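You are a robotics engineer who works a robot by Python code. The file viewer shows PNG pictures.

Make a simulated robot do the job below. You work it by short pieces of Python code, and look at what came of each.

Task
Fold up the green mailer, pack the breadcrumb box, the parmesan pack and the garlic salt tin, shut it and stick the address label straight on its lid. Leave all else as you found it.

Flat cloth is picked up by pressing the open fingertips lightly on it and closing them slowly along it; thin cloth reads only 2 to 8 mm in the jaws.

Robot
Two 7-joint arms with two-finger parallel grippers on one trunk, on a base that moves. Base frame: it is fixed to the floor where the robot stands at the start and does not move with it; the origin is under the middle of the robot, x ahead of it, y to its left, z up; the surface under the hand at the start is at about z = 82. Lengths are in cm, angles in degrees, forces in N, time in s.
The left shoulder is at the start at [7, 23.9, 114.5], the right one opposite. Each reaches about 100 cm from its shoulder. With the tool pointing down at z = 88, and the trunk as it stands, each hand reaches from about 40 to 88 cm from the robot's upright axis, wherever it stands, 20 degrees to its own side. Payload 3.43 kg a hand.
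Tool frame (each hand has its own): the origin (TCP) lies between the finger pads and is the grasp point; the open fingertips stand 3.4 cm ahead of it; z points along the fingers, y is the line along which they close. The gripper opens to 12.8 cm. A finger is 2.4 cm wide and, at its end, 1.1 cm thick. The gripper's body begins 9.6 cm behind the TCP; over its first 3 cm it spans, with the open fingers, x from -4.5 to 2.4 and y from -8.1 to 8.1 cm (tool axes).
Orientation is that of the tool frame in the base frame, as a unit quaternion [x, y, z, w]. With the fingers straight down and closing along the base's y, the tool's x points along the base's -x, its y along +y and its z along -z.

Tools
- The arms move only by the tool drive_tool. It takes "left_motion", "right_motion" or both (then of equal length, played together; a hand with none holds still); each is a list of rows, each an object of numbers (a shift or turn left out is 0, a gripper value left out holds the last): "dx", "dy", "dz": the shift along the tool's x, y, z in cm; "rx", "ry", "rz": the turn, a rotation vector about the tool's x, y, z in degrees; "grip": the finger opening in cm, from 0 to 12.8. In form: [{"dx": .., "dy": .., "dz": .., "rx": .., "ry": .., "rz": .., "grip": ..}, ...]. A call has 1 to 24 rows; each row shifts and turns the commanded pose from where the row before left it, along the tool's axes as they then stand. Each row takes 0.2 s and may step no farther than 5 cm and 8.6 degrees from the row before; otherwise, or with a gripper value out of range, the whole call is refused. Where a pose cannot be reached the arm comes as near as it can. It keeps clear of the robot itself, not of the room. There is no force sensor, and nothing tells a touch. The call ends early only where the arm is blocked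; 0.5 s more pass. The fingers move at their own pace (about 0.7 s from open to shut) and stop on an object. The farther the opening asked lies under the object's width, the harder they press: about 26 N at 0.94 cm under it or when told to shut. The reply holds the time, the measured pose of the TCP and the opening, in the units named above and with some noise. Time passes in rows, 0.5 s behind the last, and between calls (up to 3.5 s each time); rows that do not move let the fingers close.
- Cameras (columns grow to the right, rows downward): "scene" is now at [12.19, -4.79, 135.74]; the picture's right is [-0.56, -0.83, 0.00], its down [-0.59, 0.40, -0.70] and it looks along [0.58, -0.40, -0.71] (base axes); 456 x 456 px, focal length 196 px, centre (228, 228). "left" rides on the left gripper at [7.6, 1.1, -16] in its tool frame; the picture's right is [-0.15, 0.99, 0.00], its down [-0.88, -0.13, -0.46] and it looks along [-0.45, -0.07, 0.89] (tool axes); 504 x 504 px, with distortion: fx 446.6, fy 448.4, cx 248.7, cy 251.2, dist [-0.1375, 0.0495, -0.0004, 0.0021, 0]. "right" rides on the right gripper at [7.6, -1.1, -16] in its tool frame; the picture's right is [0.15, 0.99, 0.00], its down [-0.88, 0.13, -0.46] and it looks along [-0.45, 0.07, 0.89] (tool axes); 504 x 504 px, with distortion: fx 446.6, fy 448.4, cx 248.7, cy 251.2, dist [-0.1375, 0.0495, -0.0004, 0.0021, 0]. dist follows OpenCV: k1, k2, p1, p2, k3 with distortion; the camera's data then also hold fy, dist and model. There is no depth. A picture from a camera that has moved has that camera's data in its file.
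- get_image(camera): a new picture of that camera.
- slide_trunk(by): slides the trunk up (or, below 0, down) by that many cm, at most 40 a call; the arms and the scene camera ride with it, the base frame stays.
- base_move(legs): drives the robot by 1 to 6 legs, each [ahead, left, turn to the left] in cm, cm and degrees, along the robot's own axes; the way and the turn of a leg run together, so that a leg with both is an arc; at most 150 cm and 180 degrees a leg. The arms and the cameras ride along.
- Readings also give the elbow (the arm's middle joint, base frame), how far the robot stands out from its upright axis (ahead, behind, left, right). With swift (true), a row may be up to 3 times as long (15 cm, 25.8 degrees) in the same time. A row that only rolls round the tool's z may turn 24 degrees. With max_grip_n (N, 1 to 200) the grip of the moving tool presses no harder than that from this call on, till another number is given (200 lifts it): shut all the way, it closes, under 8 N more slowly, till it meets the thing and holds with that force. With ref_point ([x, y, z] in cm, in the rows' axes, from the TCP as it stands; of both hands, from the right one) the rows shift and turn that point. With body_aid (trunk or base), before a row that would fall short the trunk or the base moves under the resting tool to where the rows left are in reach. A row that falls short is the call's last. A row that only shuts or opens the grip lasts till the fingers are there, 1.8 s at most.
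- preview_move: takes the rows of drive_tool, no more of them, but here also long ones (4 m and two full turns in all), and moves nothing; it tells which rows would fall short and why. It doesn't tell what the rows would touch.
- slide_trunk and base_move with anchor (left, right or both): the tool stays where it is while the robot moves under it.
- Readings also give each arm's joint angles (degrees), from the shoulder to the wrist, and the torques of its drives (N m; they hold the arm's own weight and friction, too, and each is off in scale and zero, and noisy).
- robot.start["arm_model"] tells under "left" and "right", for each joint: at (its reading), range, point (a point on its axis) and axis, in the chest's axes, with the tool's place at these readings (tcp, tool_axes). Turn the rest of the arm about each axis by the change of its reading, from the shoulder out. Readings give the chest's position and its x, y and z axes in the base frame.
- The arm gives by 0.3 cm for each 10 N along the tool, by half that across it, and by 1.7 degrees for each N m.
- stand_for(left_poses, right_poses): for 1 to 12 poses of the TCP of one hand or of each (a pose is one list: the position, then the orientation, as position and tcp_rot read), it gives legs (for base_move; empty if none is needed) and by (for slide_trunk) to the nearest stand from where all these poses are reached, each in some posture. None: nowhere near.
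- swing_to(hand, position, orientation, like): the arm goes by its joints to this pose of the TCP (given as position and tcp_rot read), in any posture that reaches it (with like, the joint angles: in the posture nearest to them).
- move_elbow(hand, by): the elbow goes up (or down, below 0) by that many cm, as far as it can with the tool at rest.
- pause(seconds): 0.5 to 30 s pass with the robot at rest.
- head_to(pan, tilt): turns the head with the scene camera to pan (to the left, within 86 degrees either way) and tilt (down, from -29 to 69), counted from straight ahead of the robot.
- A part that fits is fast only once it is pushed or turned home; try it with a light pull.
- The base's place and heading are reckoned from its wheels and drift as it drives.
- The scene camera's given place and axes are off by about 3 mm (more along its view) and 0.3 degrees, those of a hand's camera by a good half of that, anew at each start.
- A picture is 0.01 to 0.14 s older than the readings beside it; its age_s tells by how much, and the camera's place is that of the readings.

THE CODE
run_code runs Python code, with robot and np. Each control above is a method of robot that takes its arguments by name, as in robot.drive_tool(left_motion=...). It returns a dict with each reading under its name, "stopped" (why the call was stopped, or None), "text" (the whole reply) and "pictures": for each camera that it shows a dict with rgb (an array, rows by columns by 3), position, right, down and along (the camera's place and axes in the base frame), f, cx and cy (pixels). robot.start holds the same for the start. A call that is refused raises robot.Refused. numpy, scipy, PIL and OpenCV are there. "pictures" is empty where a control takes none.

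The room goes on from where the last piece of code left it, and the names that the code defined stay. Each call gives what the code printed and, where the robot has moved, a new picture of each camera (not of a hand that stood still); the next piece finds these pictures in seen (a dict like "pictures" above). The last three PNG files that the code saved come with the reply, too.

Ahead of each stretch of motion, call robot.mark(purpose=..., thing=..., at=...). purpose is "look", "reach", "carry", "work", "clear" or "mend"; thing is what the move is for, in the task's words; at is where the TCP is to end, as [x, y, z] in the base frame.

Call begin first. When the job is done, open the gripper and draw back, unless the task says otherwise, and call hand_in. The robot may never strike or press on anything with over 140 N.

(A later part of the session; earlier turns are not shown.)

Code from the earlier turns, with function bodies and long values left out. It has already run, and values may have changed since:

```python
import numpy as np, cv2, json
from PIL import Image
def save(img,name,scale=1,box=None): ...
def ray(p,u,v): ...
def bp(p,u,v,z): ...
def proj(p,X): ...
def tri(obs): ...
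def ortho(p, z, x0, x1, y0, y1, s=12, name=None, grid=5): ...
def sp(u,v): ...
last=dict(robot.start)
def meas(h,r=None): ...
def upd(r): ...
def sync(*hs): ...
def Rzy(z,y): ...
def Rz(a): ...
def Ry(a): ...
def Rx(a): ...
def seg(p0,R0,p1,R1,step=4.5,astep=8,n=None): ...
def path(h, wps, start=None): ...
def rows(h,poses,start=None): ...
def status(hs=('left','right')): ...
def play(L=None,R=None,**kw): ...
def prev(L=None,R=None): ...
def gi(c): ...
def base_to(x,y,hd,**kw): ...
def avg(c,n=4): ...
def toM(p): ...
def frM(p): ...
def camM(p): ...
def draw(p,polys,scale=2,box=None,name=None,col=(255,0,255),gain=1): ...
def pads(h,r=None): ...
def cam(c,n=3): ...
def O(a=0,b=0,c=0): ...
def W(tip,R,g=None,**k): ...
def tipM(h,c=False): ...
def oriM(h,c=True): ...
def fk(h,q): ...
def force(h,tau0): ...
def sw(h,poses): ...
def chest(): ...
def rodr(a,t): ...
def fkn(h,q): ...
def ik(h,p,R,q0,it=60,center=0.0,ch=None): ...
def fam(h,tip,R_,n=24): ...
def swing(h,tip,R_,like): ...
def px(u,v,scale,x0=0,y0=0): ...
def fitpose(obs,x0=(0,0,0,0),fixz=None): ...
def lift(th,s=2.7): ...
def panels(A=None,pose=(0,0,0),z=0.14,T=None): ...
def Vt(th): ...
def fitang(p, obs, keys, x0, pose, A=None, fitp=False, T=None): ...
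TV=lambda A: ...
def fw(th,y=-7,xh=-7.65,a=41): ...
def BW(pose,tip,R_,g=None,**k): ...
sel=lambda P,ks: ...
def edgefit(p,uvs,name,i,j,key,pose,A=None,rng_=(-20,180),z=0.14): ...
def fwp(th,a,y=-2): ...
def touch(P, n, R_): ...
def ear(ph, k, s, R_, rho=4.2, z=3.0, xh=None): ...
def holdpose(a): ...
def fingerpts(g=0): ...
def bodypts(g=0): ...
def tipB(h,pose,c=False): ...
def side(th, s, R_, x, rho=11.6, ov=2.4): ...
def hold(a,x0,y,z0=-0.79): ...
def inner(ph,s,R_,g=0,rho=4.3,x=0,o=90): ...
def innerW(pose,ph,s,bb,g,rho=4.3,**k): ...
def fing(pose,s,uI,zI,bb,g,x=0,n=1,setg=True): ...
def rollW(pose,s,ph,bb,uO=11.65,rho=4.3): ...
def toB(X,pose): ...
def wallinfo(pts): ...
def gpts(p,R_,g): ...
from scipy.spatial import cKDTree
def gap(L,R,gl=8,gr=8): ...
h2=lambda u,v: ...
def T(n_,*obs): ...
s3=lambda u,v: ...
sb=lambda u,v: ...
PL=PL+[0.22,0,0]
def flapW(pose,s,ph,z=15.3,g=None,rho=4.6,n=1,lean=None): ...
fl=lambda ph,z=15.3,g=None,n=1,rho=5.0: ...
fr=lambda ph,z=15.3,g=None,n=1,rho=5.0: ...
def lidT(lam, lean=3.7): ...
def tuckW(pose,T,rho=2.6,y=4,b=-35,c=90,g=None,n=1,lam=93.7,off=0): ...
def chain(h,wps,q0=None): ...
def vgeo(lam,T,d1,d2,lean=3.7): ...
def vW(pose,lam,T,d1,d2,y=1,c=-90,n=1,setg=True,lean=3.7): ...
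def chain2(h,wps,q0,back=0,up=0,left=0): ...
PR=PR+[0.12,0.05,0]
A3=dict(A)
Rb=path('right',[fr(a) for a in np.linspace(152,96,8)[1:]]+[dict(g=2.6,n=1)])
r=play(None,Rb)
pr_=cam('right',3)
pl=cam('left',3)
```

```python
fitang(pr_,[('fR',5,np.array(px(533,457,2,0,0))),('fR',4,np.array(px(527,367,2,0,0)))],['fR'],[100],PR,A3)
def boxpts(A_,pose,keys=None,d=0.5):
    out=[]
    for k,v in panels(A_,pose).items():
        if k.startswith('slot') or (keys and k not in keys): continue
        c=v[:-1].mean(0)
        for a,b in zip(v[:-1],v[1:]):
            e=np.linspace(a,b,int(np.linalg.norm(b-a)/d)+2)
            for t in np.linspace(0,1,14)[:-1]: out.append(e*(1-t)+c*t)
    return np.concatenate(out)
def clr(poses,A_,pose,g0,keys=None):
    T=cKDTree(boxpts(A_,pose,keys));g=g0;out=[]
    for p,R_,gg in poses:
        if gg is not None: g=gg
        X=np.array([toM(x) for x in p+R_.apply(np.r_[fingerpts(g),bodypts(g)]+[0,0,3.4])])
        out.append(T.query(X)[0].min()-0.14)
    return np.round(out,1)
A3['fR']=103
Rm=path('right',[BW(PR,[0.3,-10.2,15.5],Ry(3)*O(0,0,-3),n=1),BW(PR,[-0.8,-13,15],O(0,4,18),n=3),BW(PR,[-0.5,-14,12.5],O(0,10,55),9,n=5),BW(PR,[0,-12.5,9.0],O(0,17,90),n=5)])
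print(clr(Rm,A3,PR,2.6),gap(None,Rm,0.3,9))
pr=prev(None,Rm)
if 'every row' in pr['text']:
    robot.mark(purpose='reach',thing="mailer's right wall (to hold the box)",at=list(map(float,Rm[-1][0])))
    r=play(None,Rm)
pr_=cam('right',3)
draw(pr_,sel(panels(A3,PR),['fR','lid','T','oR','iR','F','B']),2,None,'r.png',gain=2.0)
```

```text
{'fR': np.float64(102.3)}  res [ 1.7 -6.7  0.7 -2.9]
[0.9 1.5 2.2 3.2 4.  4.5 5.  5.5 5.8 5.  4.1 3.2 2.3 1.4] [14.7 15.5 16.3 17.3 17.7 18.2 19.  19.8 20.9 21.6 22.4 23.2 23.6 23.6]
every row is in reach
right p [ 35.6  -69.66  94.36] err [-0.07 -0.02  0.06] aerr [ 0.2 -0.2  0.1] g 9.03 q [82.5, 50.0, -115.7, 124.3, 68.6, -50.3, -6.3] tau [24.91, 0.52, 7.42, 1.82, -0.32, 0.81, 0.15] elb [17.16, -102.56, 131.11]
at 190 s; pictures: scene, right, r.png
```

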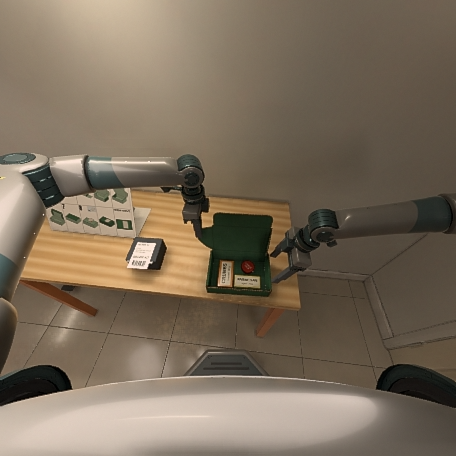

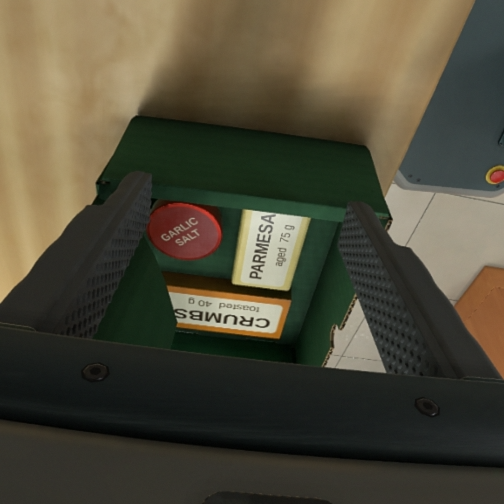

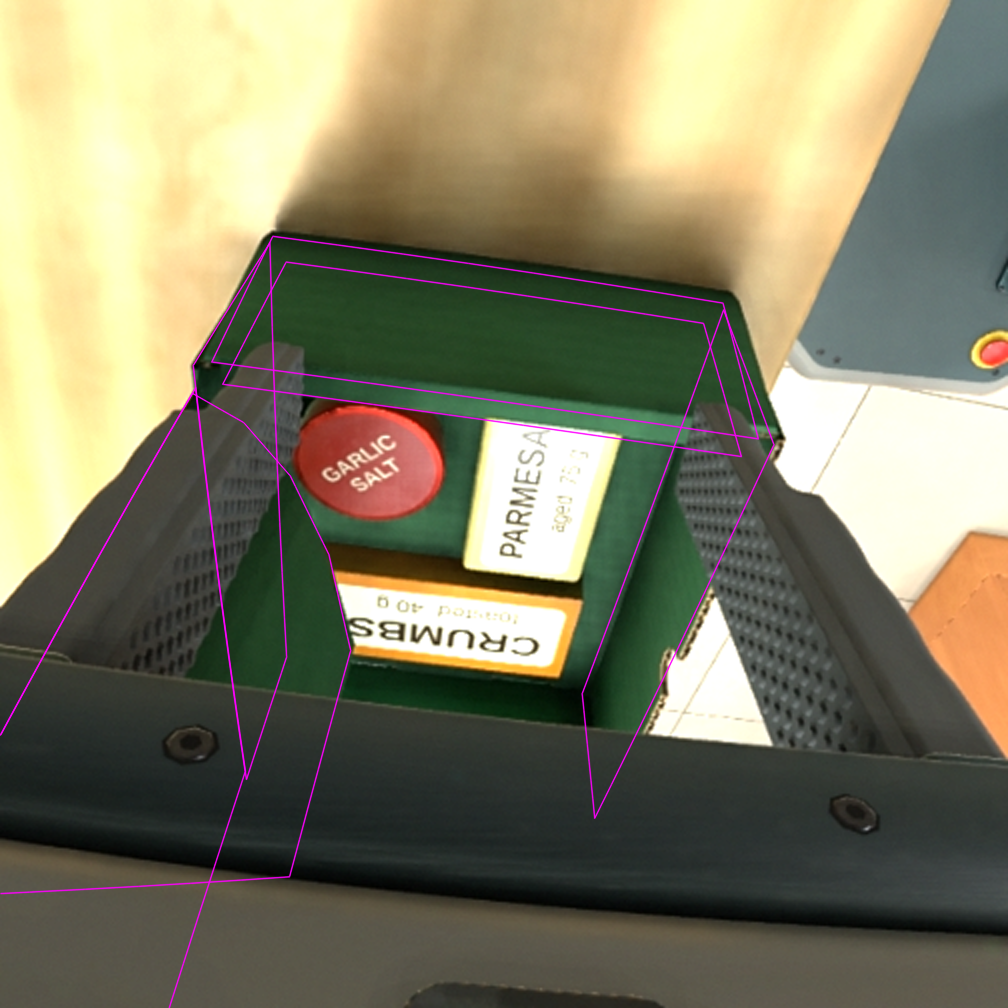

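```python
def prof(p,pose,z,x,u0,u1,s=-1,n=60):
    us=np.linspace(u0,u1,n);X=np.array([Rz(pose[2]).apply([x,s*u,z])+[pose[0],pose[1],0] for u in us])
    uv=proj(p,X).astype(np.float32);g=cv2.remap(p['rgb'].astype(np.float32),uv[None,:,0],uv[None,:,1],cv2.INTER_LINEAR)[0]
    return us,g
def orthoB(p,pose,z,x0,x1,y0,y1,s=40,name=None,gain=2.0,lines=()):
    xs=np.arange(x1,x0,-1/s);ys=np.arange(y1,y0,-1/s);X,Y=np.meshgrid(xs,ys,indexing='ij')
    P=Rz(pose[2]).apply(np.stack([X.ravel(),Y.ravel(),np.full(X.size,z)],-1))+[pose[0],pose[1],0]
    uv=np.nan_to_num(proj(p,P),nan=-100).astype(np.float32).reshape(X.shape+(2,))
    im=cv2.remap(np.clip(p['rgb'].astype(float)*gain,0,255).astype(np.uint8),uv[...,0],uv[...,1],cv2.INTER_CUBIC)
    st=1 if s>=35 else 2
    for x in np.arange(np.ceil(x0/st)*st,x1,st):
        r=int(round((x1-x)*s));cv2.putText(im,str(int(x)),(2,r+4),0,0.4,(255,255,0),1)
        for y in np.arange(np.ceil(y0/st)*st,y1,st): cv2.circle(im,(int(round((y1-y)*s)),r),1,(255,255,0),-1)
    for y in np.arange(np.ceil(y0/st)*st,y1,st): cv2.putText(im,str(int(y)),(int(round((y1-y)*s))-10,12),0,0.4,(255,255,0),1)
    if name: Image.fromarray(im).save(name)
    return im
a=orthoB(pr_,PR,7.1,-9,9,-14,-8,50,gain=2.5);b=orthoB(pr_,PR,0,-9,9,-14,-8,50,gain=1.5)
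Image.fromarray(np.concatenate([a,b],1)).save('r.png')
```

```text
at 190 s; pictures: r.png
```

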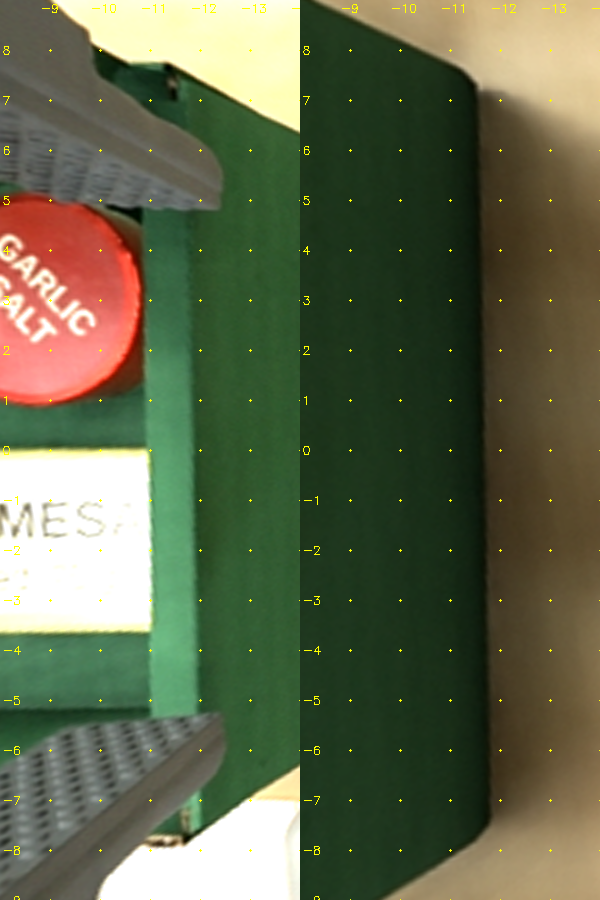

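```python
PR=PR+[-0.1,-0.12,0.95]
Rm=path('right',[BW(PR,[0,-12.1,7.5],O(0,17,90),n=1),BW(PR,[0,-12.1,6.15],O(0,17,90),n=3)])
robot.mark(purpose='work',thing="mailer's right wall (hold the box)",at=list(map(float,Rm[-1][0])))
t0=np.array(last['right_joint torques'])
r=play(None,Rm);status(['left']);print(tipB('right',PR),np.array(last['right_joint torques'])-t0)
pr_=cam('right',3);pl=cam('left',3)
a=orthoB(pr_,PR,7.03,-9,9,-14,-8,50,gain=2.5);b=orthoB(pr_,PR,0,-9,9,-14,-8,50,gain=1.5)
Image.fromarray(np.concatenate([a,b],1)).save('r.png')
a=orthoB(pl,PL,7.03,-9,9,8,14,50,gain=2.5);b=orthoB(pl,PL,0,-9,9,8,14,50,gain=1.5)
Image.fromarray(np.concatenate([a,b],1)).save('l.png')
print(tipB('left',PL),tipB('left',PL,True))
```

```text
right p [ 35.81 -69.39  91.98] err [-0.07  0.03  0.53] aerr [ 0.5 -0.4  0.2] g 9.02 q [79.9, 48.8, -116.0, 121.7, 67.1, -48.4, -7.9] tau [20.67, 0.91, 2.52, 0.56, -0.75, -0.24, 0.18] elb [17.83, -101.95, 129.5]
left p [ 53.17 -45.03 100.68] err [-0.29  0.24 -0.03] aerr [0.2 0.  0.3] g 0.24 q [81.3, 27.9, -96.7, 101.9, 83.5, -82.5, -19.7] tau [24.51, 0.65, 12.34, 0.87, 0.48, -0.2, 0.12] elb [51.44, -12.22, 130.48]
[ -0.07082704 -12.06067267   6.68905967] [-4.24  0.39 -4.9  -1.26 -0.43 -1.05  0.03]
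[ 7.98541738 15.57963754 15.2375388 ] [ 8.34830979 15.44       15.26840077]
at 191 s; pictures: scene, right, r.png, l.png
```

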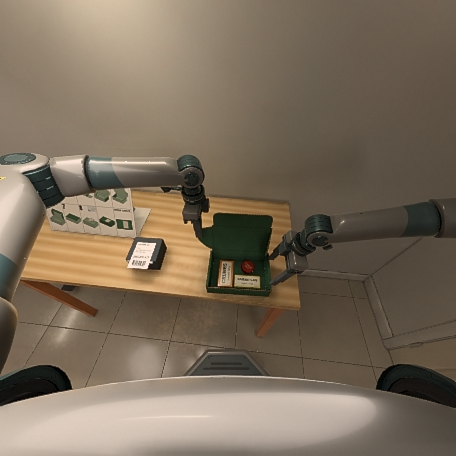

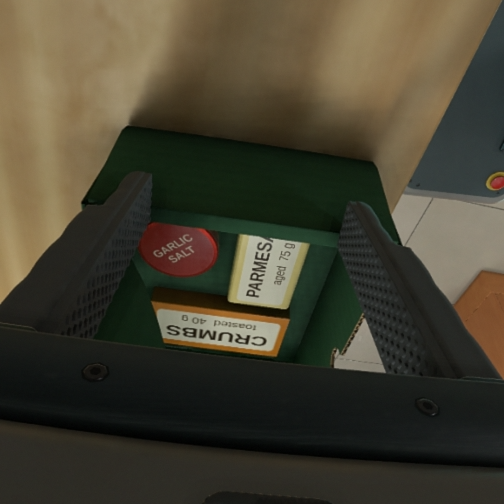

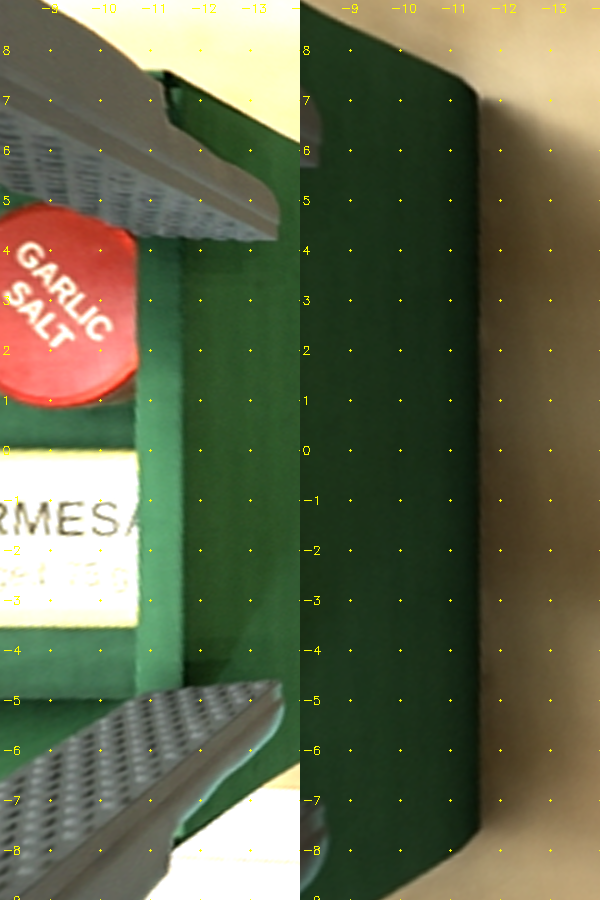

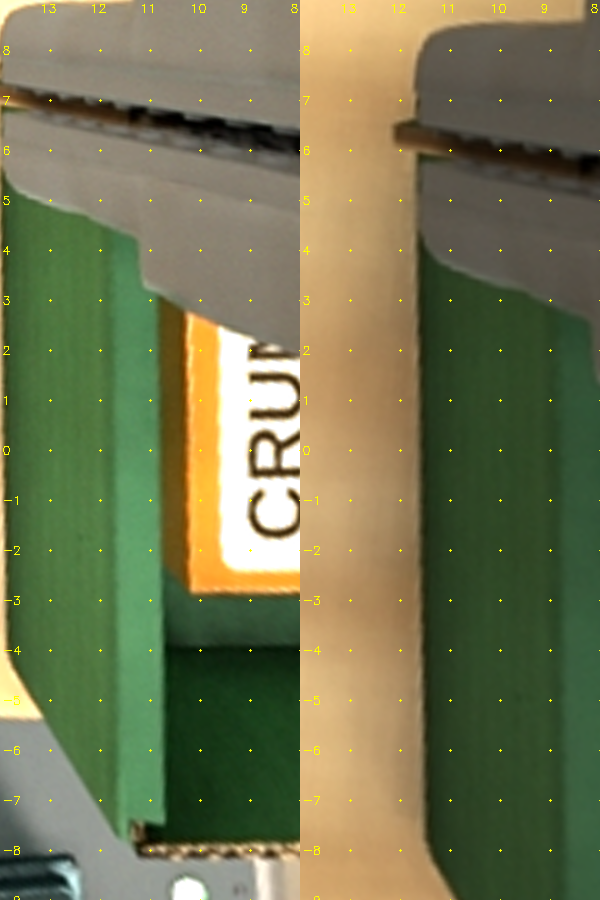

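```python
PL=PL+[0,0.05,0.9]
Lt=path('left',[fl(a) for a in np.linspace(0,146,19)[1:]])
Rm=path('right',[BW(PR,[0,-12.1,5.92],O(0,17,90),n=2)])
print(gap(Lt,Rm,0.3,9))
pr=prev(Lt,Rm)
if 'every row' in pr['text']:
    robot.mark(purpose='work',thing="mailer's left lid flap",at=list(map(float,Lt[-1][0])))
    r=play(Lt,Rm,max_grip_n=200)
pl=cam('left',3);pr_=cam('right',3)
A3['fL']=146
draw(pl,sel(panels(A3,PL),['fL','lid','T','oL','F']),2,None,'l.png',gain=2)
draw(pr_,sel(panels(A3,PR),['fR','lid','T','oR','F']),2,None,'r.png',gain=2.0)
```

```text
[23.4 22.6 21.7 20.9 20.2 19.5 18.9 18.4 18.  17.7 17.6 16.8 16.  15.3
 14.8 14.5 13.4 12.8]
every row is in reach
Traceback (most recent call last):
  File "code96", line 8, in <module>
    r=play(Lt,Rm,max_grip_n=200)
  File "code4", line 53, in play
    r=upd(robot.drive_tool(**a,**kw))
          ~~~~~~~~~~~~~~~~^^^^^^^^^^
Refused: row 1 steps farther than a row can; nothing moved
at 191 s; pictures: scene
```

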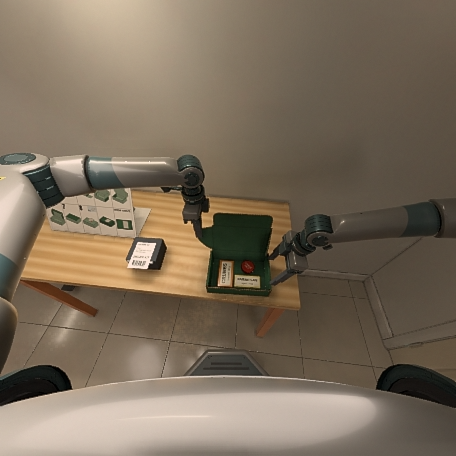

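```python
Lt=path('left',[fl(a) for a in np.linspace(5,146,18)])
r=play(Lt,Rm,max_grip_n=200)
pl=cam('left',3);pr_=cam('right',3)
A3['fL']=146
draw(pl,sel(panels(A3,PL),['fL','lid','T','oL','F']),2,None,'l.png',gain=2)
draw(pr_,sel(panels(A3,PR),['fR','lid','T','oR','F']),2,None,'r.png',gain=2.0)
```

```text
left p [ 47.42 -52.54 101.06] err [-0.3   0.25  0.17] aerr [ 0.6  0.8 -1.1] g 0.31 q [75.3, 18.1, -89.2, 101.9, 79.8, -90.3, 135.0] tau [26.83, -0.08, 14.31, 1.35, -0.41, 0.85, 0.84] elb [50.95, -19.48, 126.12]
right p [ 35.86 -69.37  91.96] err [-0.02  0.05  0.74] aerr [ 0.8 -0.3  0.7] g 9.03 q [79.8, 48.8, -116.1, 121.4, 67.6, -48.0, -8.9] tau [17.77, 1.47, 0.82, -0.41, -0.52, -0.49, 0.43] elb [17.68, -102.22, 130.13]
at 195 s; pictures: scene, left, l.png, r.png
```

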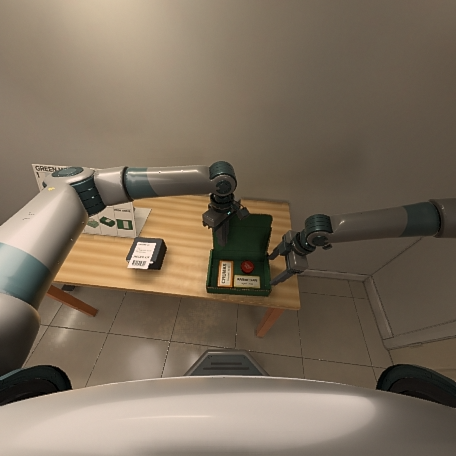

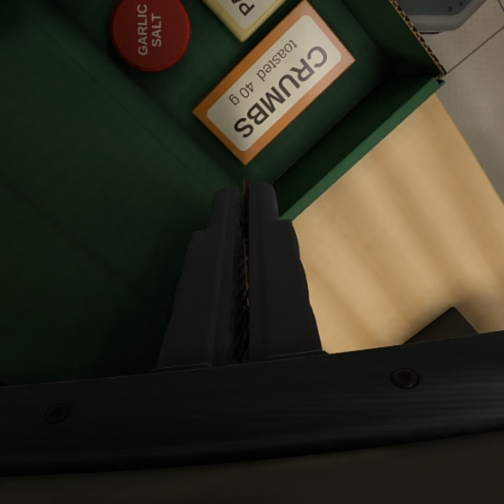

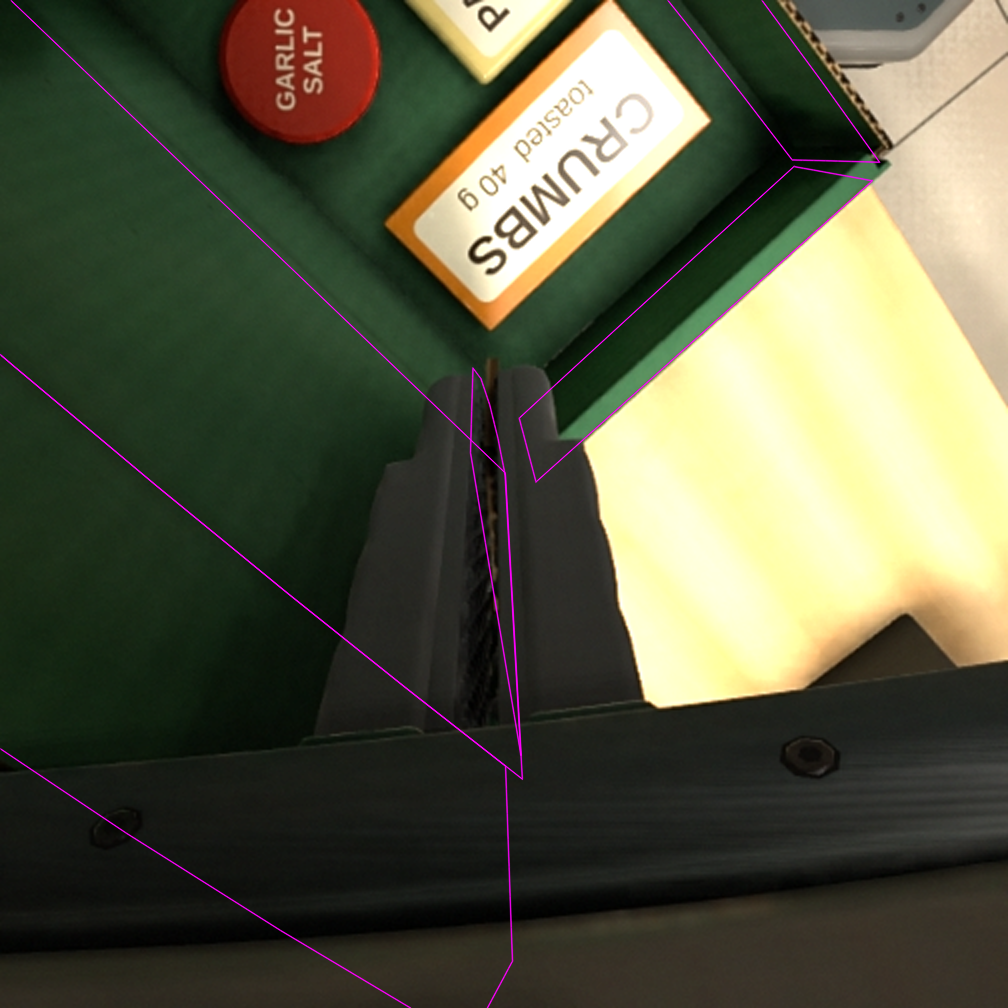

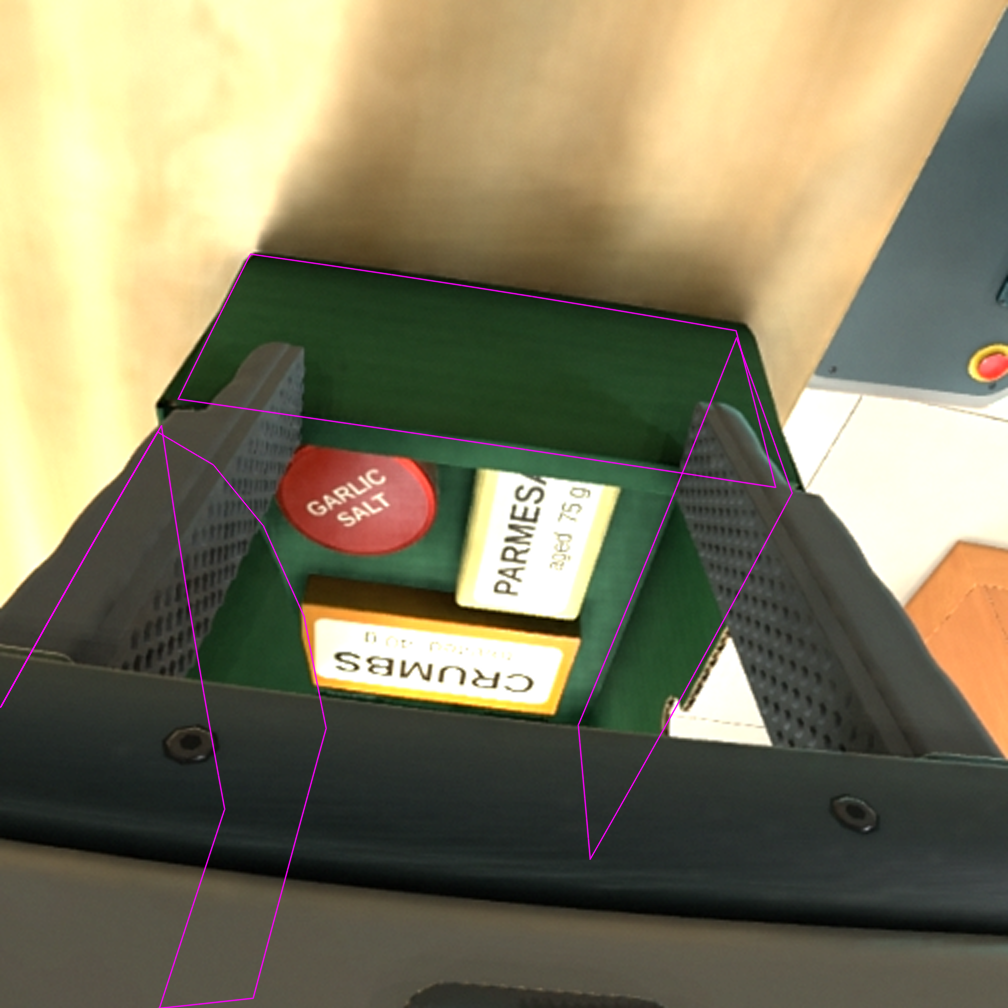

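```python
Lb=path('left',[fl(148)]+[fl(a) for a in np.linspace(148,99,7)[1:]]+[dict(g=2.6,n=1)])
Lb=[Lb[0],Lb[0],Lb[0]]+Lb[1:]
robot.mark(purpose='work',thing="mailer's left lid flap",at=list(map(float,Lb[-1][0])))
r=play(Lb,None);status(['right'])
pl=cam('left',3);ps=cam('scene',4)
A3['fL']=99
draw(pl,sel(panels(A3,PL),['fL','lid','T','oL','F']),2,None,'l.png',gain=2)
draw(ps,sel(panels(A3,PL+[0.1,0.4,0]),['fR','fL','lid','T','oR','oL','F']),7,(185,190,305,305),'s.png',gain=1.8)
```

```text
left p [ 46.56 -48.87 101.14] err [-0.21  0.05  0.11] aerr [-0.3  0.4 -0.1] g 2.62 q [77.0, 23.4, -91.9, 108.8, 80.3, -87.5, 91.0] tau [23.42, 0.33, 11.17, 2.66, 0.21, -0.2, 0.07] elb [51.07, -15.46, 127.14]
right p [ 35.84 -69.37  92.06] err [-0.04  0.05  0.84] aerr [ 0.9 -0.3  0.8] g 9.03 q [79.9, 48.8, -116.0, 121.4, 67.8, -48.0, -9.1] tau [17.89, 1.44, 0.75, -0.11, -0.67, -0.64, 0.35] elb [17.88, -102.25, 129.53]
at 198 s; pictures: scene, left, l.png, s.png
```

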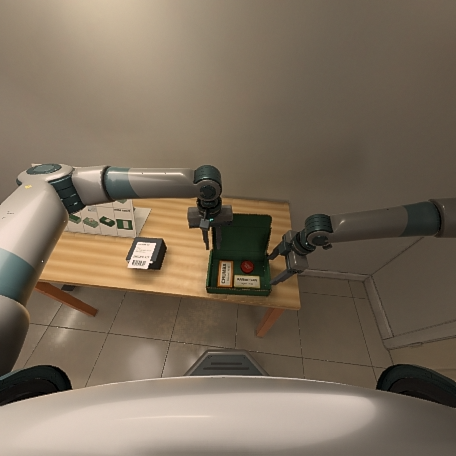

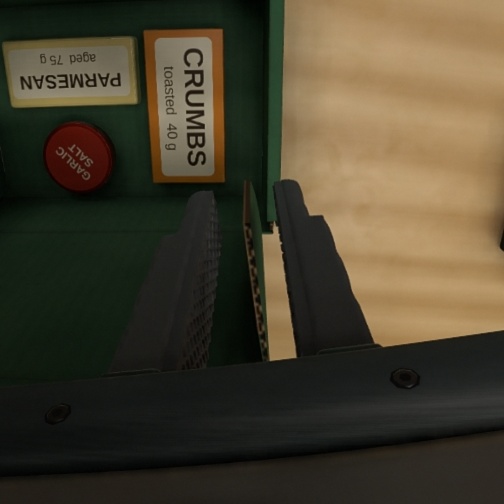

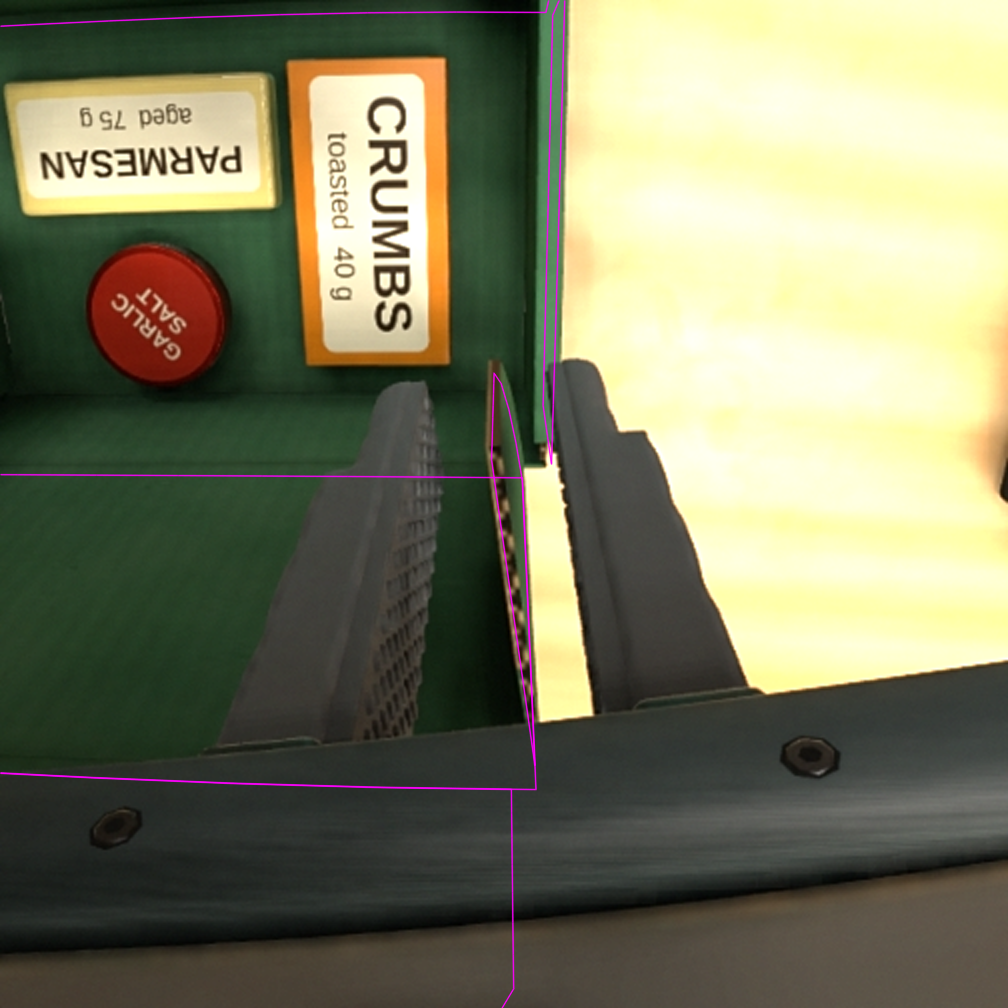

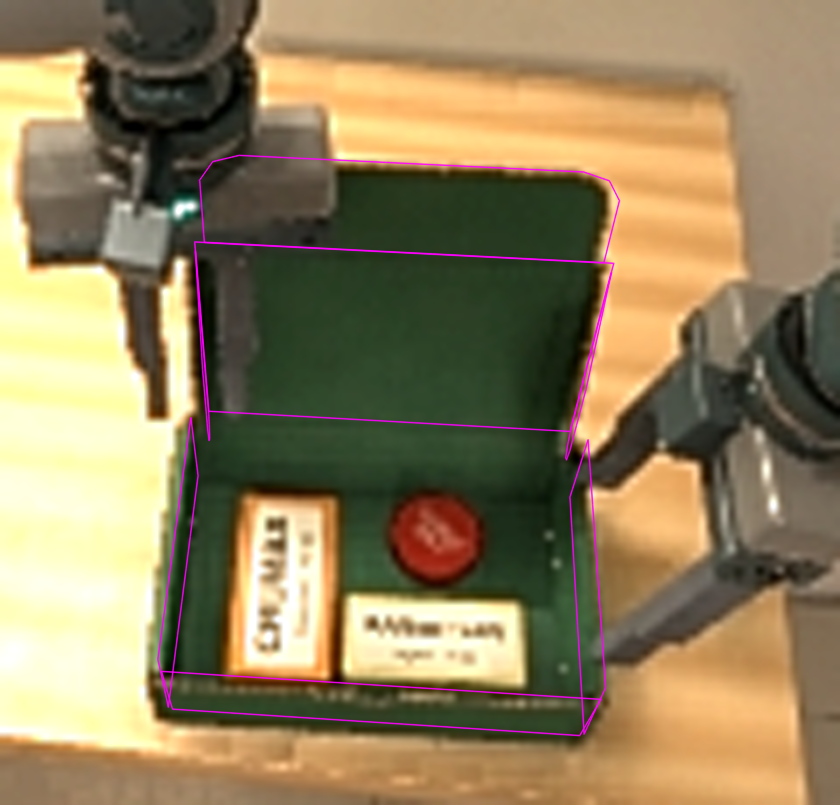

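```python
PL=PL+[-0.15,0,0.4]
Lm=path('left',[BW(PL,[2.2,9.7,19.5],Ry(3)*O(0,-2,5),n=1),BW(PL,[2.5,10,25],Ry(3)*O(0,-11,-18),3.5,n=4),BW(PL,[5.5,10,29.5],Ry(3)*O(0,-24,-55),n=5),tuckW(PL,0,c=-90,off=7.5,n=5)])
print(clr(Lm,A3,PL,2.6),gap(Lm,None,3.5,9),sw('left',Lm))
pr=prev(Lm,None)
if 'every row' in pr['text']:
    robot.mark(purpose='reach',thing="mailer's tuck flap",at=list(map(float,Lm[-1][0])))
    r=play(Lm,None)
pl=cam('left',3)
draw(pl,sel(panels(A3,PL),['fL','fR','lid','T','oL','F']),2,None,'l.png',gain=1.6)
```

```text
[1.1 2.2 3.  4.1 4.8 4.  3.2 2.7 2.3 2.5 2.3 2.3 2.1 2.3 2.7] [18.5 18.9 19.2 19.5 20.  20.3 20.6 21.  21.5 22.  21.8 21.7 21.7 21.6
 21.6] [48. 48. 47. 47. 47. 47. 47. 47. 48. 48. 49. 49. 50. 51. 52.]
every row is in reach
left p [ 52.23 -50.01 114.94] err [-0.07  0.09  0.06] aerr [-0.3  0.3 -0.1] g 3.51 q [73.5, 37.1, -70.5, 106.4, 99.1, -72.5, -27.3] tau [23.22, 2.99, 12.61, 2.31, 0.48, 0.38, 0.22] elb [48.58, -5.42, 127.67]
at 202 s; pictures: scene, left, l.png
```

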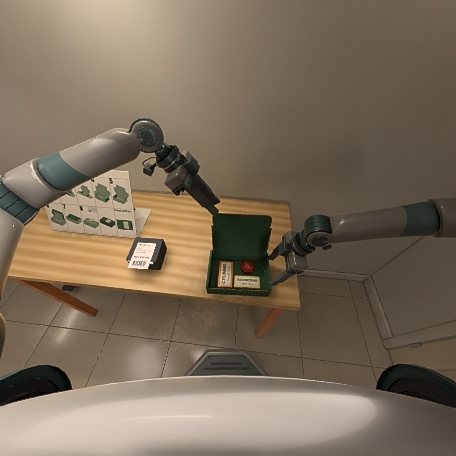

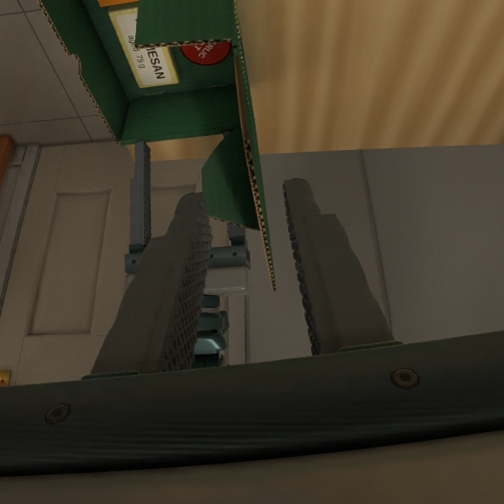

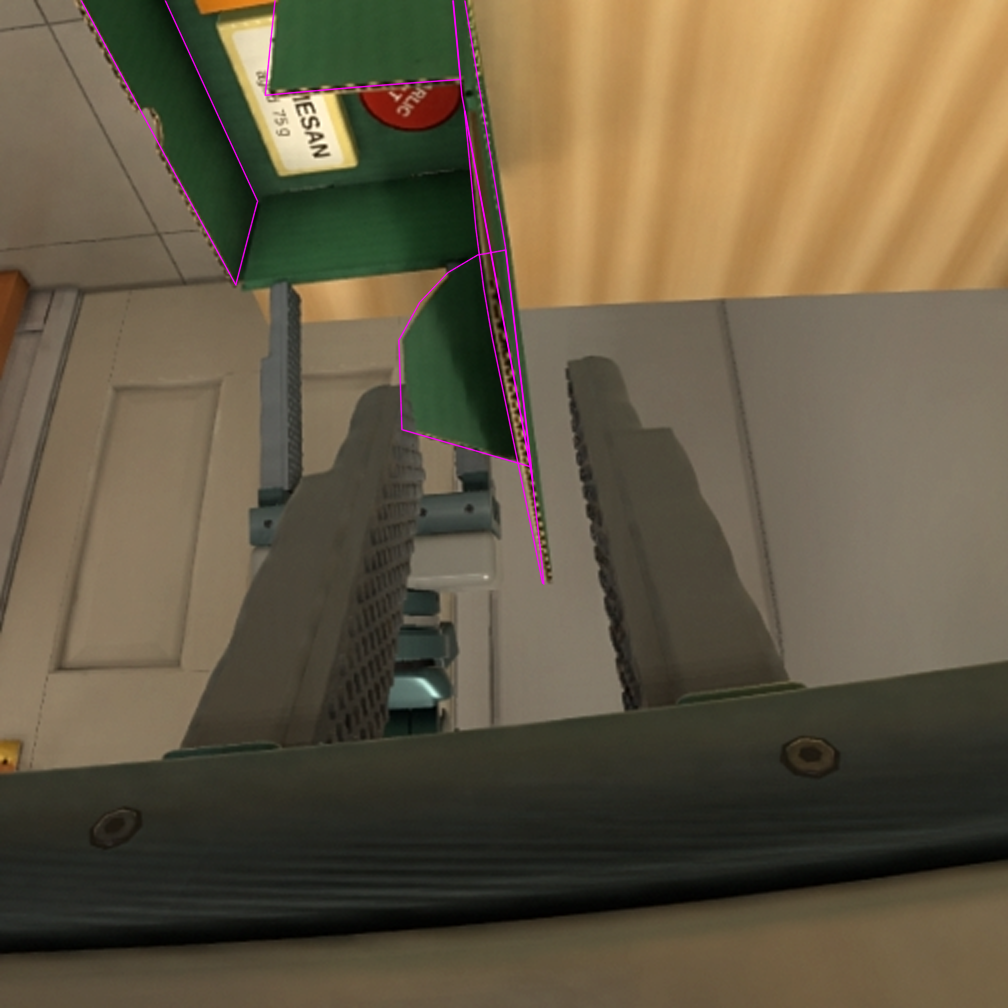

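```python
tk=lambda T,**k: tuckW(PL+[0.08,0,0],T,c=-90,**k)
La=path('left',[tk(0,off=3.2,g=2.0),tk(0,g=1.2),dict(g=0,n=1)])
Lt=path('left',[tk(a) for a in np.linspace(0,92,12)[1:]],start=La[-1][:2])
Lb=path('left',[tk(a) for a in np.linspace(92,54,6)[1:]],start=Lt[-1][:2])
print(clr(La+Lt,A3,PL,0.3,['fL','fR','lid','oL','F']),gap(La+Lt,None,0.3,9),sw('left',La+Lt))
pr=prev(La+Lt+Lb,None)
if 'every row' in pr['text']:
    robot.mark(purpose='reach',thing="mailer's tuck flap",at=list(map(float,La[-1][0])))
    r=play(La,None)
    if not r['stopped'] and 0.1<last['left_grip_width']<0.45:
        robot.mark(purpose='work',thing="mailer's tuck flap",at=list(map(float,Lt[-1][0])))
        r=play(Lt,None);status(['right'])
pl=cam('left',3);ps=cam('scene',4)
A3['T']=92
draw(pl,sel(panels(A3,PL),['fL','fR','lid','T','oL','F']),2,None,'l.png',gain=1.6)
draw(ps,sel(panels(A3,PL+[0.1,0.4,0]),['fR','fL','lid','T','oR','oL','F']),7,(185,190,305,305),'s.png',gain=1.8)
```

```text
[4.5 1.9 1.8 1.8 1.8 1.8 1.8 1.7 1.7 1.7 1.7 1.7 1.7 1.6] [18.3 15.7 15.7 15.6 15.6 15.5 15.4 15.3 15.2 15.1 15.  14.9 14.9 14.9] [52. 53. 53. 49. 46. 43. 40. 38. 37. 36. 36. 37. 39. 42.]
every row is in reach
left p [ 50.57 -53.95 108.92] err [-0.09  0.13  0.17] aerr [0.1 0.3 0. ] g 0.26 q [69.8, 32.5, -74.5, 104.9, 92.6, -67.9, -25.5] tau [22.18, 2.71, 10.92, 3.15, 0.37, 0.32, 0.01] elb [49.02, -8.54, 124.38]
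left p [ 45.02 -52.19 103.59] err [-0.2   0.1   0.05] aerr [ 0.1  0.6 -0.5] g 0.26 q [25.2, 39.1, -74.6, 126.2, -48.8, -39.5, -6.4] tau [12.32, 5.03, 8.92, 6.95, -0.84, -0.27, 0.09] elb [30.65, 0.45, 105.1]
right p [ 35.85 -69.39  92.05] err [-0.03  0.03  0.83] aerr [ 0.8 -0.3  0.3] g 9.03 q [80.3, 48.6, -116.7, 121.2, 67.7, -47.6, -8.3] tau [17.6, 1.52, 0.5, 0.37, -0.66, -0.75, 0.13] elb [17.71, -102.38, 129.88]
at 206 s; pictures: scene, left, l.png, s.png
```

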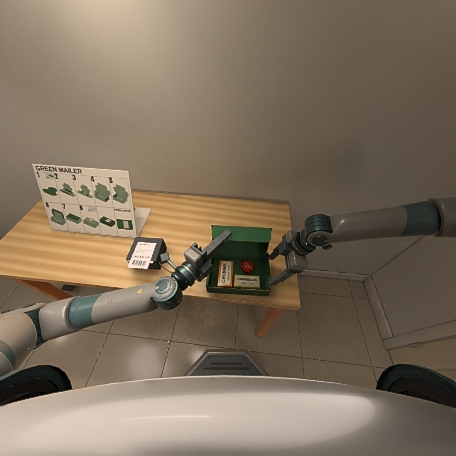

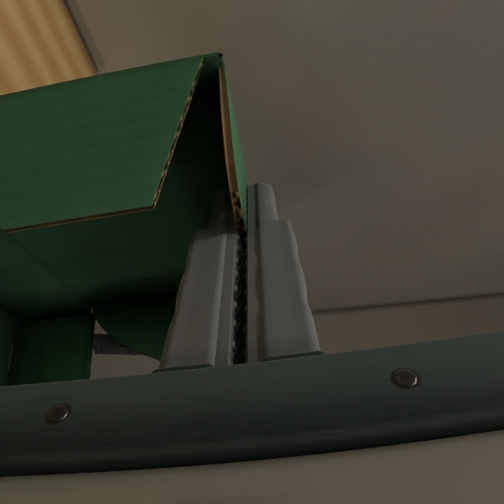

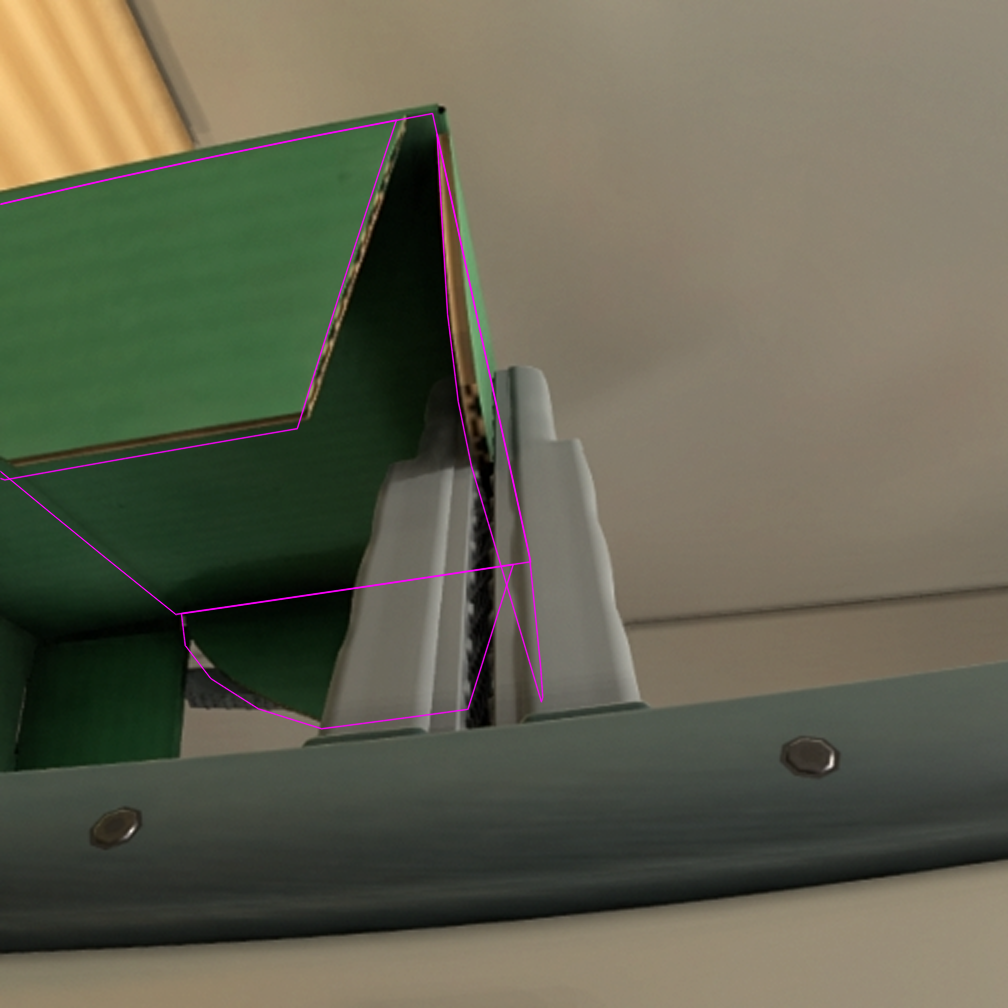

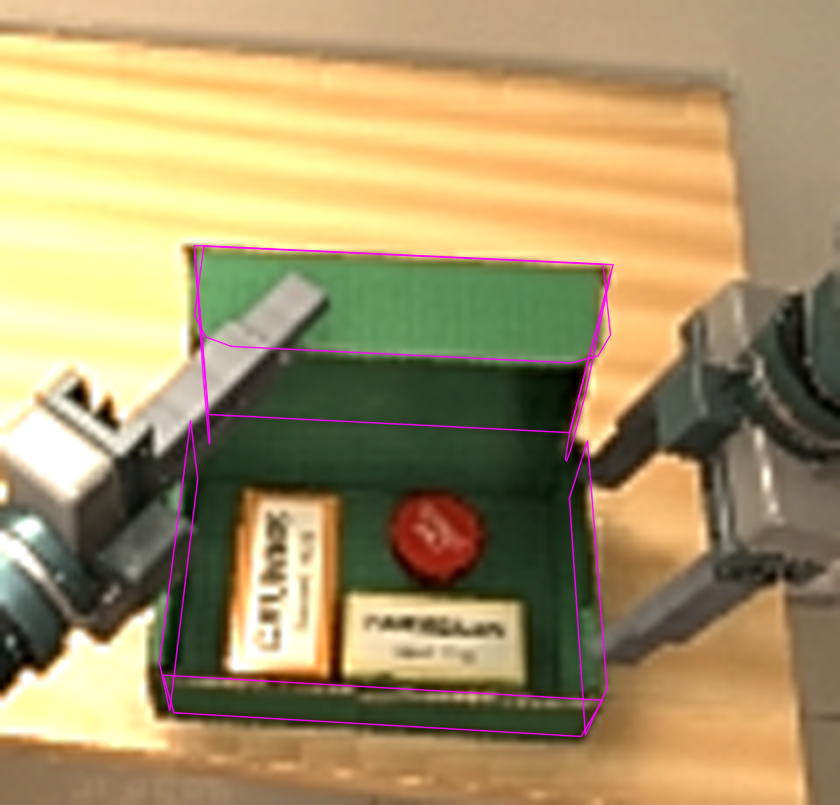

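```python
def v2(pose,lam,T,a,g=4.8,s=3.8,y=0,lift=0,n=1,setg=False,lean=3.7,info=False):
    C,Rl,H=lidT(lam,lean);l=np.radians(lam);t=np.radians(T-lam);aa=np.radians(a)
    nL=np.array([np.sin(l),0,np.cos(l)]);uL=np.array([np.cos(l),0,-np.sin(l)]);uT=np.array([-np.cos(t),0,-np.sin(t)]);nT=np.array([-np.sin(t),0,np.cos(t)]);e=np.array([np.cos(aa),0,np.sin(aa)])
    P2=C+s*uT+0.14*nT if t>=aa else C+(s+0.75)*uT+0.14*nT+0.75*e
    P1=P2+g*e
    if info: print(lam,T,a,'P2',P2[[0,2]].round(2),'f1 clear %.2f at d1 %.1f'%((P1-C)@nL-0.14,(P1-C)@uL),'tucktip',(C+6.15*uT)[[0,2]].round(2))
    return BW(pose,P2+g/2*e+[0,y,lift],O(a,0,-90),g if setg else None,n=n)
VS=[(93.7,54,12),(86,58,12),(79,63,12),(72,69,12),(64,77,12),(56,85,12),(48,91,12),(40,96,15),(32,99,21),(26,100,26),(22,100,29),(19,99,31)]
for x in VS: v2(PL,*x,info=True)
Lb=path('left',[tk(a) for a in np.linspace(92,54,6)[1:]]+[dict(g=2.6,n=1),tk(54,off=3),tk(54,off=6.0),
   BW(PL,[4.2,5.5,29],O(32,-22,-90),4.8,n=4),v2(PL,93.7,54,12,lift=1.8,n=4)])
A3['T']=54
print(clr(Lb[5:],A3,PL,2.6),gap(Lb,None,4.8,9),sw('left',Lb))
print([round(np.degrees((a[1].inv()*b[1]).magnitude()),1) for a,b in zip(Lb[:-1],Lb[1:])])
pr=prev(Lb,None)
```

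```text
93.7 54 12 P2 [ 6.06 24.5 ] f1 clear 1.60 at d1 -4.3 tucktip [ 4.01 25.25]
86 58 12 P2 [ 3.57 23.74] f1 clear 1.57 at d1 -3.3 tucktip [ 1.36 24.21]
79 63 12 P2 [ 1.44 22.63] f1 clear 1.42 at d1 -2.3 tucktip [-0.87 22.78]
72 69 12 P2 [-0.48 21.18] f1 clear 1.18 at d1 -1.2 tucktip [-2.82 20.97]
64 77 12 P2 [-2.29 19.17] f1 clear 0.85 at d1 0.2 tucktip [-4.54 18.51]
56 85 12 P2 [-3.7  17.16] f1 clear 0.54 at d1 1.3 tucktip [-5.68 15.9 ]
48 91 12 P2 [-4.77 15.14] f1 clear 0.22 at d1 2.3 tucktip [-6.4  13.44]
40 96 15 P2 [-5.54 13.1 ] f1 clear -0.00 at d1 3.0 tucktip [-6.74 11.08]
32 99 21 P2 [-6.11 11.1 ] f1 clear -0.08 at d1 3.3 tucktip [-6.9   8.88]
26 100 26 P2 [-6.41  9.6 ] f1 clear -0.12 at d1 3.5 tucktip [-6.92  7.3 ]
22 100 29 P2 [-6.57  8.6 ] f1 clear -0.18 at d1 3.5 tucktip [-6.92  6.27]
19 99 31 P2 [-6.7   7.86] f1 clear -0.24 at d1 3.5 tucktip [-6.97  5.52]
[1.1 1.1 1.3 1.8 1.7 1.9 2.5 1.7 1.1 0.9 1.4] [14.9 14.8 14.8 14.8 14.9 14.9 16.8 18.8 18.5 18.3 18.1 17.8 16.4 14.9
 13.5 12. ] [39. 38. 37. 36. 36. 36. 34. 31. 31. 32. 33. 34. 38. 42. 47. 51.]
[np.float64(7.6), np.float64(7.6), np.float64(7.6), np.float64(7.6), np.float64(0.0), np.float64(0.0), np.float64(0.0), np.float64(5.6), np.float64(5.6), np.float64(5.6), np.float64(5.6), np.float64(7.4), np.float64(7.4), np.float64(7.4), np.float64(7.4)]
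left hand would fall short: row 8 (row 8: joint 4 at its end (1 is at the shoulder); short by 0.5 cm and 0.0 degrees; another posture of the arm reaches the last pose; with body_aid the robot looks for a place from which the rows are in reach)
at 206 s; pictures: scene
```

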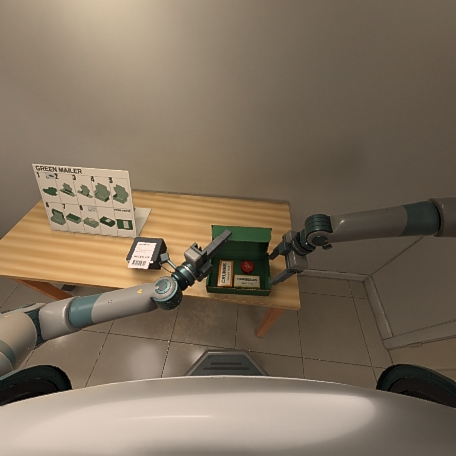

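```python
def tk2(T,rho,y,Tt,b,g=None,n=1):
    C,Rl,H=lidT(93.7);return BW(PL+[0.08,0,0],C+[0,y,0]+(Rl*Ry(-T)).apply([0,0,rho]),Rl*Ry(-Tt)*O(0,b,-90),g,n=n)
Lb=path('left',[tk(a) for a in np.linspace(92,54,6)[1:]]+[dict(g=3.4,n=1),tk2(54,4.8,3.2,48,-31),tk2(53,7.0,2.5,42,-27),tk2(47,8.3,2.0,36,-22,4.8),tk2(32,8.2,1.3,29,-16),tk2(17,7.0,0.7,22,-10),v2(PL,93.7,54,12,lift=1.2,n=2)])
print(clr(Lb[5:],A3,PL,2.6),gap(Lb,None,4.8,9),sw('left',Lb))
print([float(round(np.degrees((a[1].inv()*b[1]).magnitude()),1)) for a,b in zip(Lb[:-1],Lb[1:])])
print([float(round(np.linalg.norm(a[0]-b[0]),1)) for a,b in zip(Lb[:-1],Lb[1:])])
pr=prev(Lb,None)
Lv=path('left',[v2(PL,*x) for x in VS],start=Lb[-1][:2]);pr=prev(Lb+Lv,None);print(gap(Lv,None,4.8,9),sw('left',Lv))
```

```text
[1.5 1.4 1.6 2.6 2.1 1.6 1.1 0.9] [14.9 14.8 14.8 14.8 14.9 14.9 14.3 14.  14.  13.7 13.1 12.5 11.9] [39. 38. 37. 36. 36. 36. 34. 34. 35. 39. 45. 48. 51.]
[7.6, 7.6, 7.6, 7.6, 0.0, 7.2, 7.2, 7.8, 9.2, 9.2, 5.9, 5.9]
[0.7, 0.7, 0.7, 0.7, 0.0, 2.5, 2.5, 1.9, 2.8, 2.8, 1.4, 1.4]
every row is in reach
every row is in reach
[11.6 11.3 11.  10.7 10.6 10.   9.3  8.9  8.4  8.2  7.9  7.8] [52. 49. 48. 46. 45. 45. 44. 43. 42. 41. 41. 41.]
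at 206 s; pictures: scene
```

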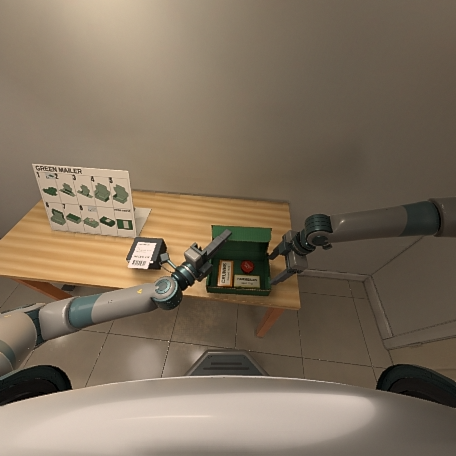

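```python
Lb=path('left',[tk(a) for a in np.linspace(92,54,6)[1:]]+[dict(g=3.4,n=1),tk2(54,4.8,3.2,48,-31),tk2(53,7.2,2.5,42,-27),tk2(47,8.6,2.0,36,-22,4.8),tk2(33,8.6,1.3,30,-16.5),tk2(18,7.5,0.7,24,-11),v2(PL,93.7,54,12,lift=1.7,n=2)])
print(clr(Lb[5:],A3,PL,2.6),[float(round(np.degrees((a[1].inv()*b[1]).magnitude()),1)) for a,b in zip(Lb[:-1],Lb[1:])])
robot.mark(purpose='reach',thing="mailer's lid",at=list(map(float,Lb[-1][0])))
r=play(Lb,None);status(['right'])
pl=cam('left',3);ps=cam('scene',4)
draw(pl,sel(panels(A3,PL),['fL','fR','lid','T','oL','F']),2,None,'l.png',gain=1.6)
draw(ps,sel(panels(A3,PL+[0.1,0.4,0]),['fR','fL','lid','T','oR','oL','F']),7,(185,190,305,305),'s.png',gain=1.8)
```

```text
[1.5 1.4 1.6 2.8 2.5 1.9 1.4 1.3] [7.6, 7.6, 7.6, 7.6, 0.0, 7.2, 7.2, 7.8, 8.1, 8.1, 6.9, 6.9]
left p [ 47.13 -59.29 112.04] err [-0.27 -0.01 -0.03] aerr [-0.   0.  -0.1] g 4.83 q [79.9, 10.5, -80.5, 108.1, 70.5, -100.5, 0.5] tau [24.86, -0.57, 11.49, 1.35, -0.14, -0.31, 0.16] elb [51.06, -25.28, 130.02]
right p [ 35.85 -69.41  92.05] err [-0.03  0.01  0.83] aerr [ 0.8 -0.3  0.3] g 9.03 q [80.1, 48.6, -116.7, 121.3, 67.3, -47.5, -8.1] tau [17.87, 1.01, 0.52, -0.26, -0.56, -0.66, 0.05] elb [17.66, -102.24, 130.06]
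at 209 s; pictures: scene, left, l.png, s.png
```

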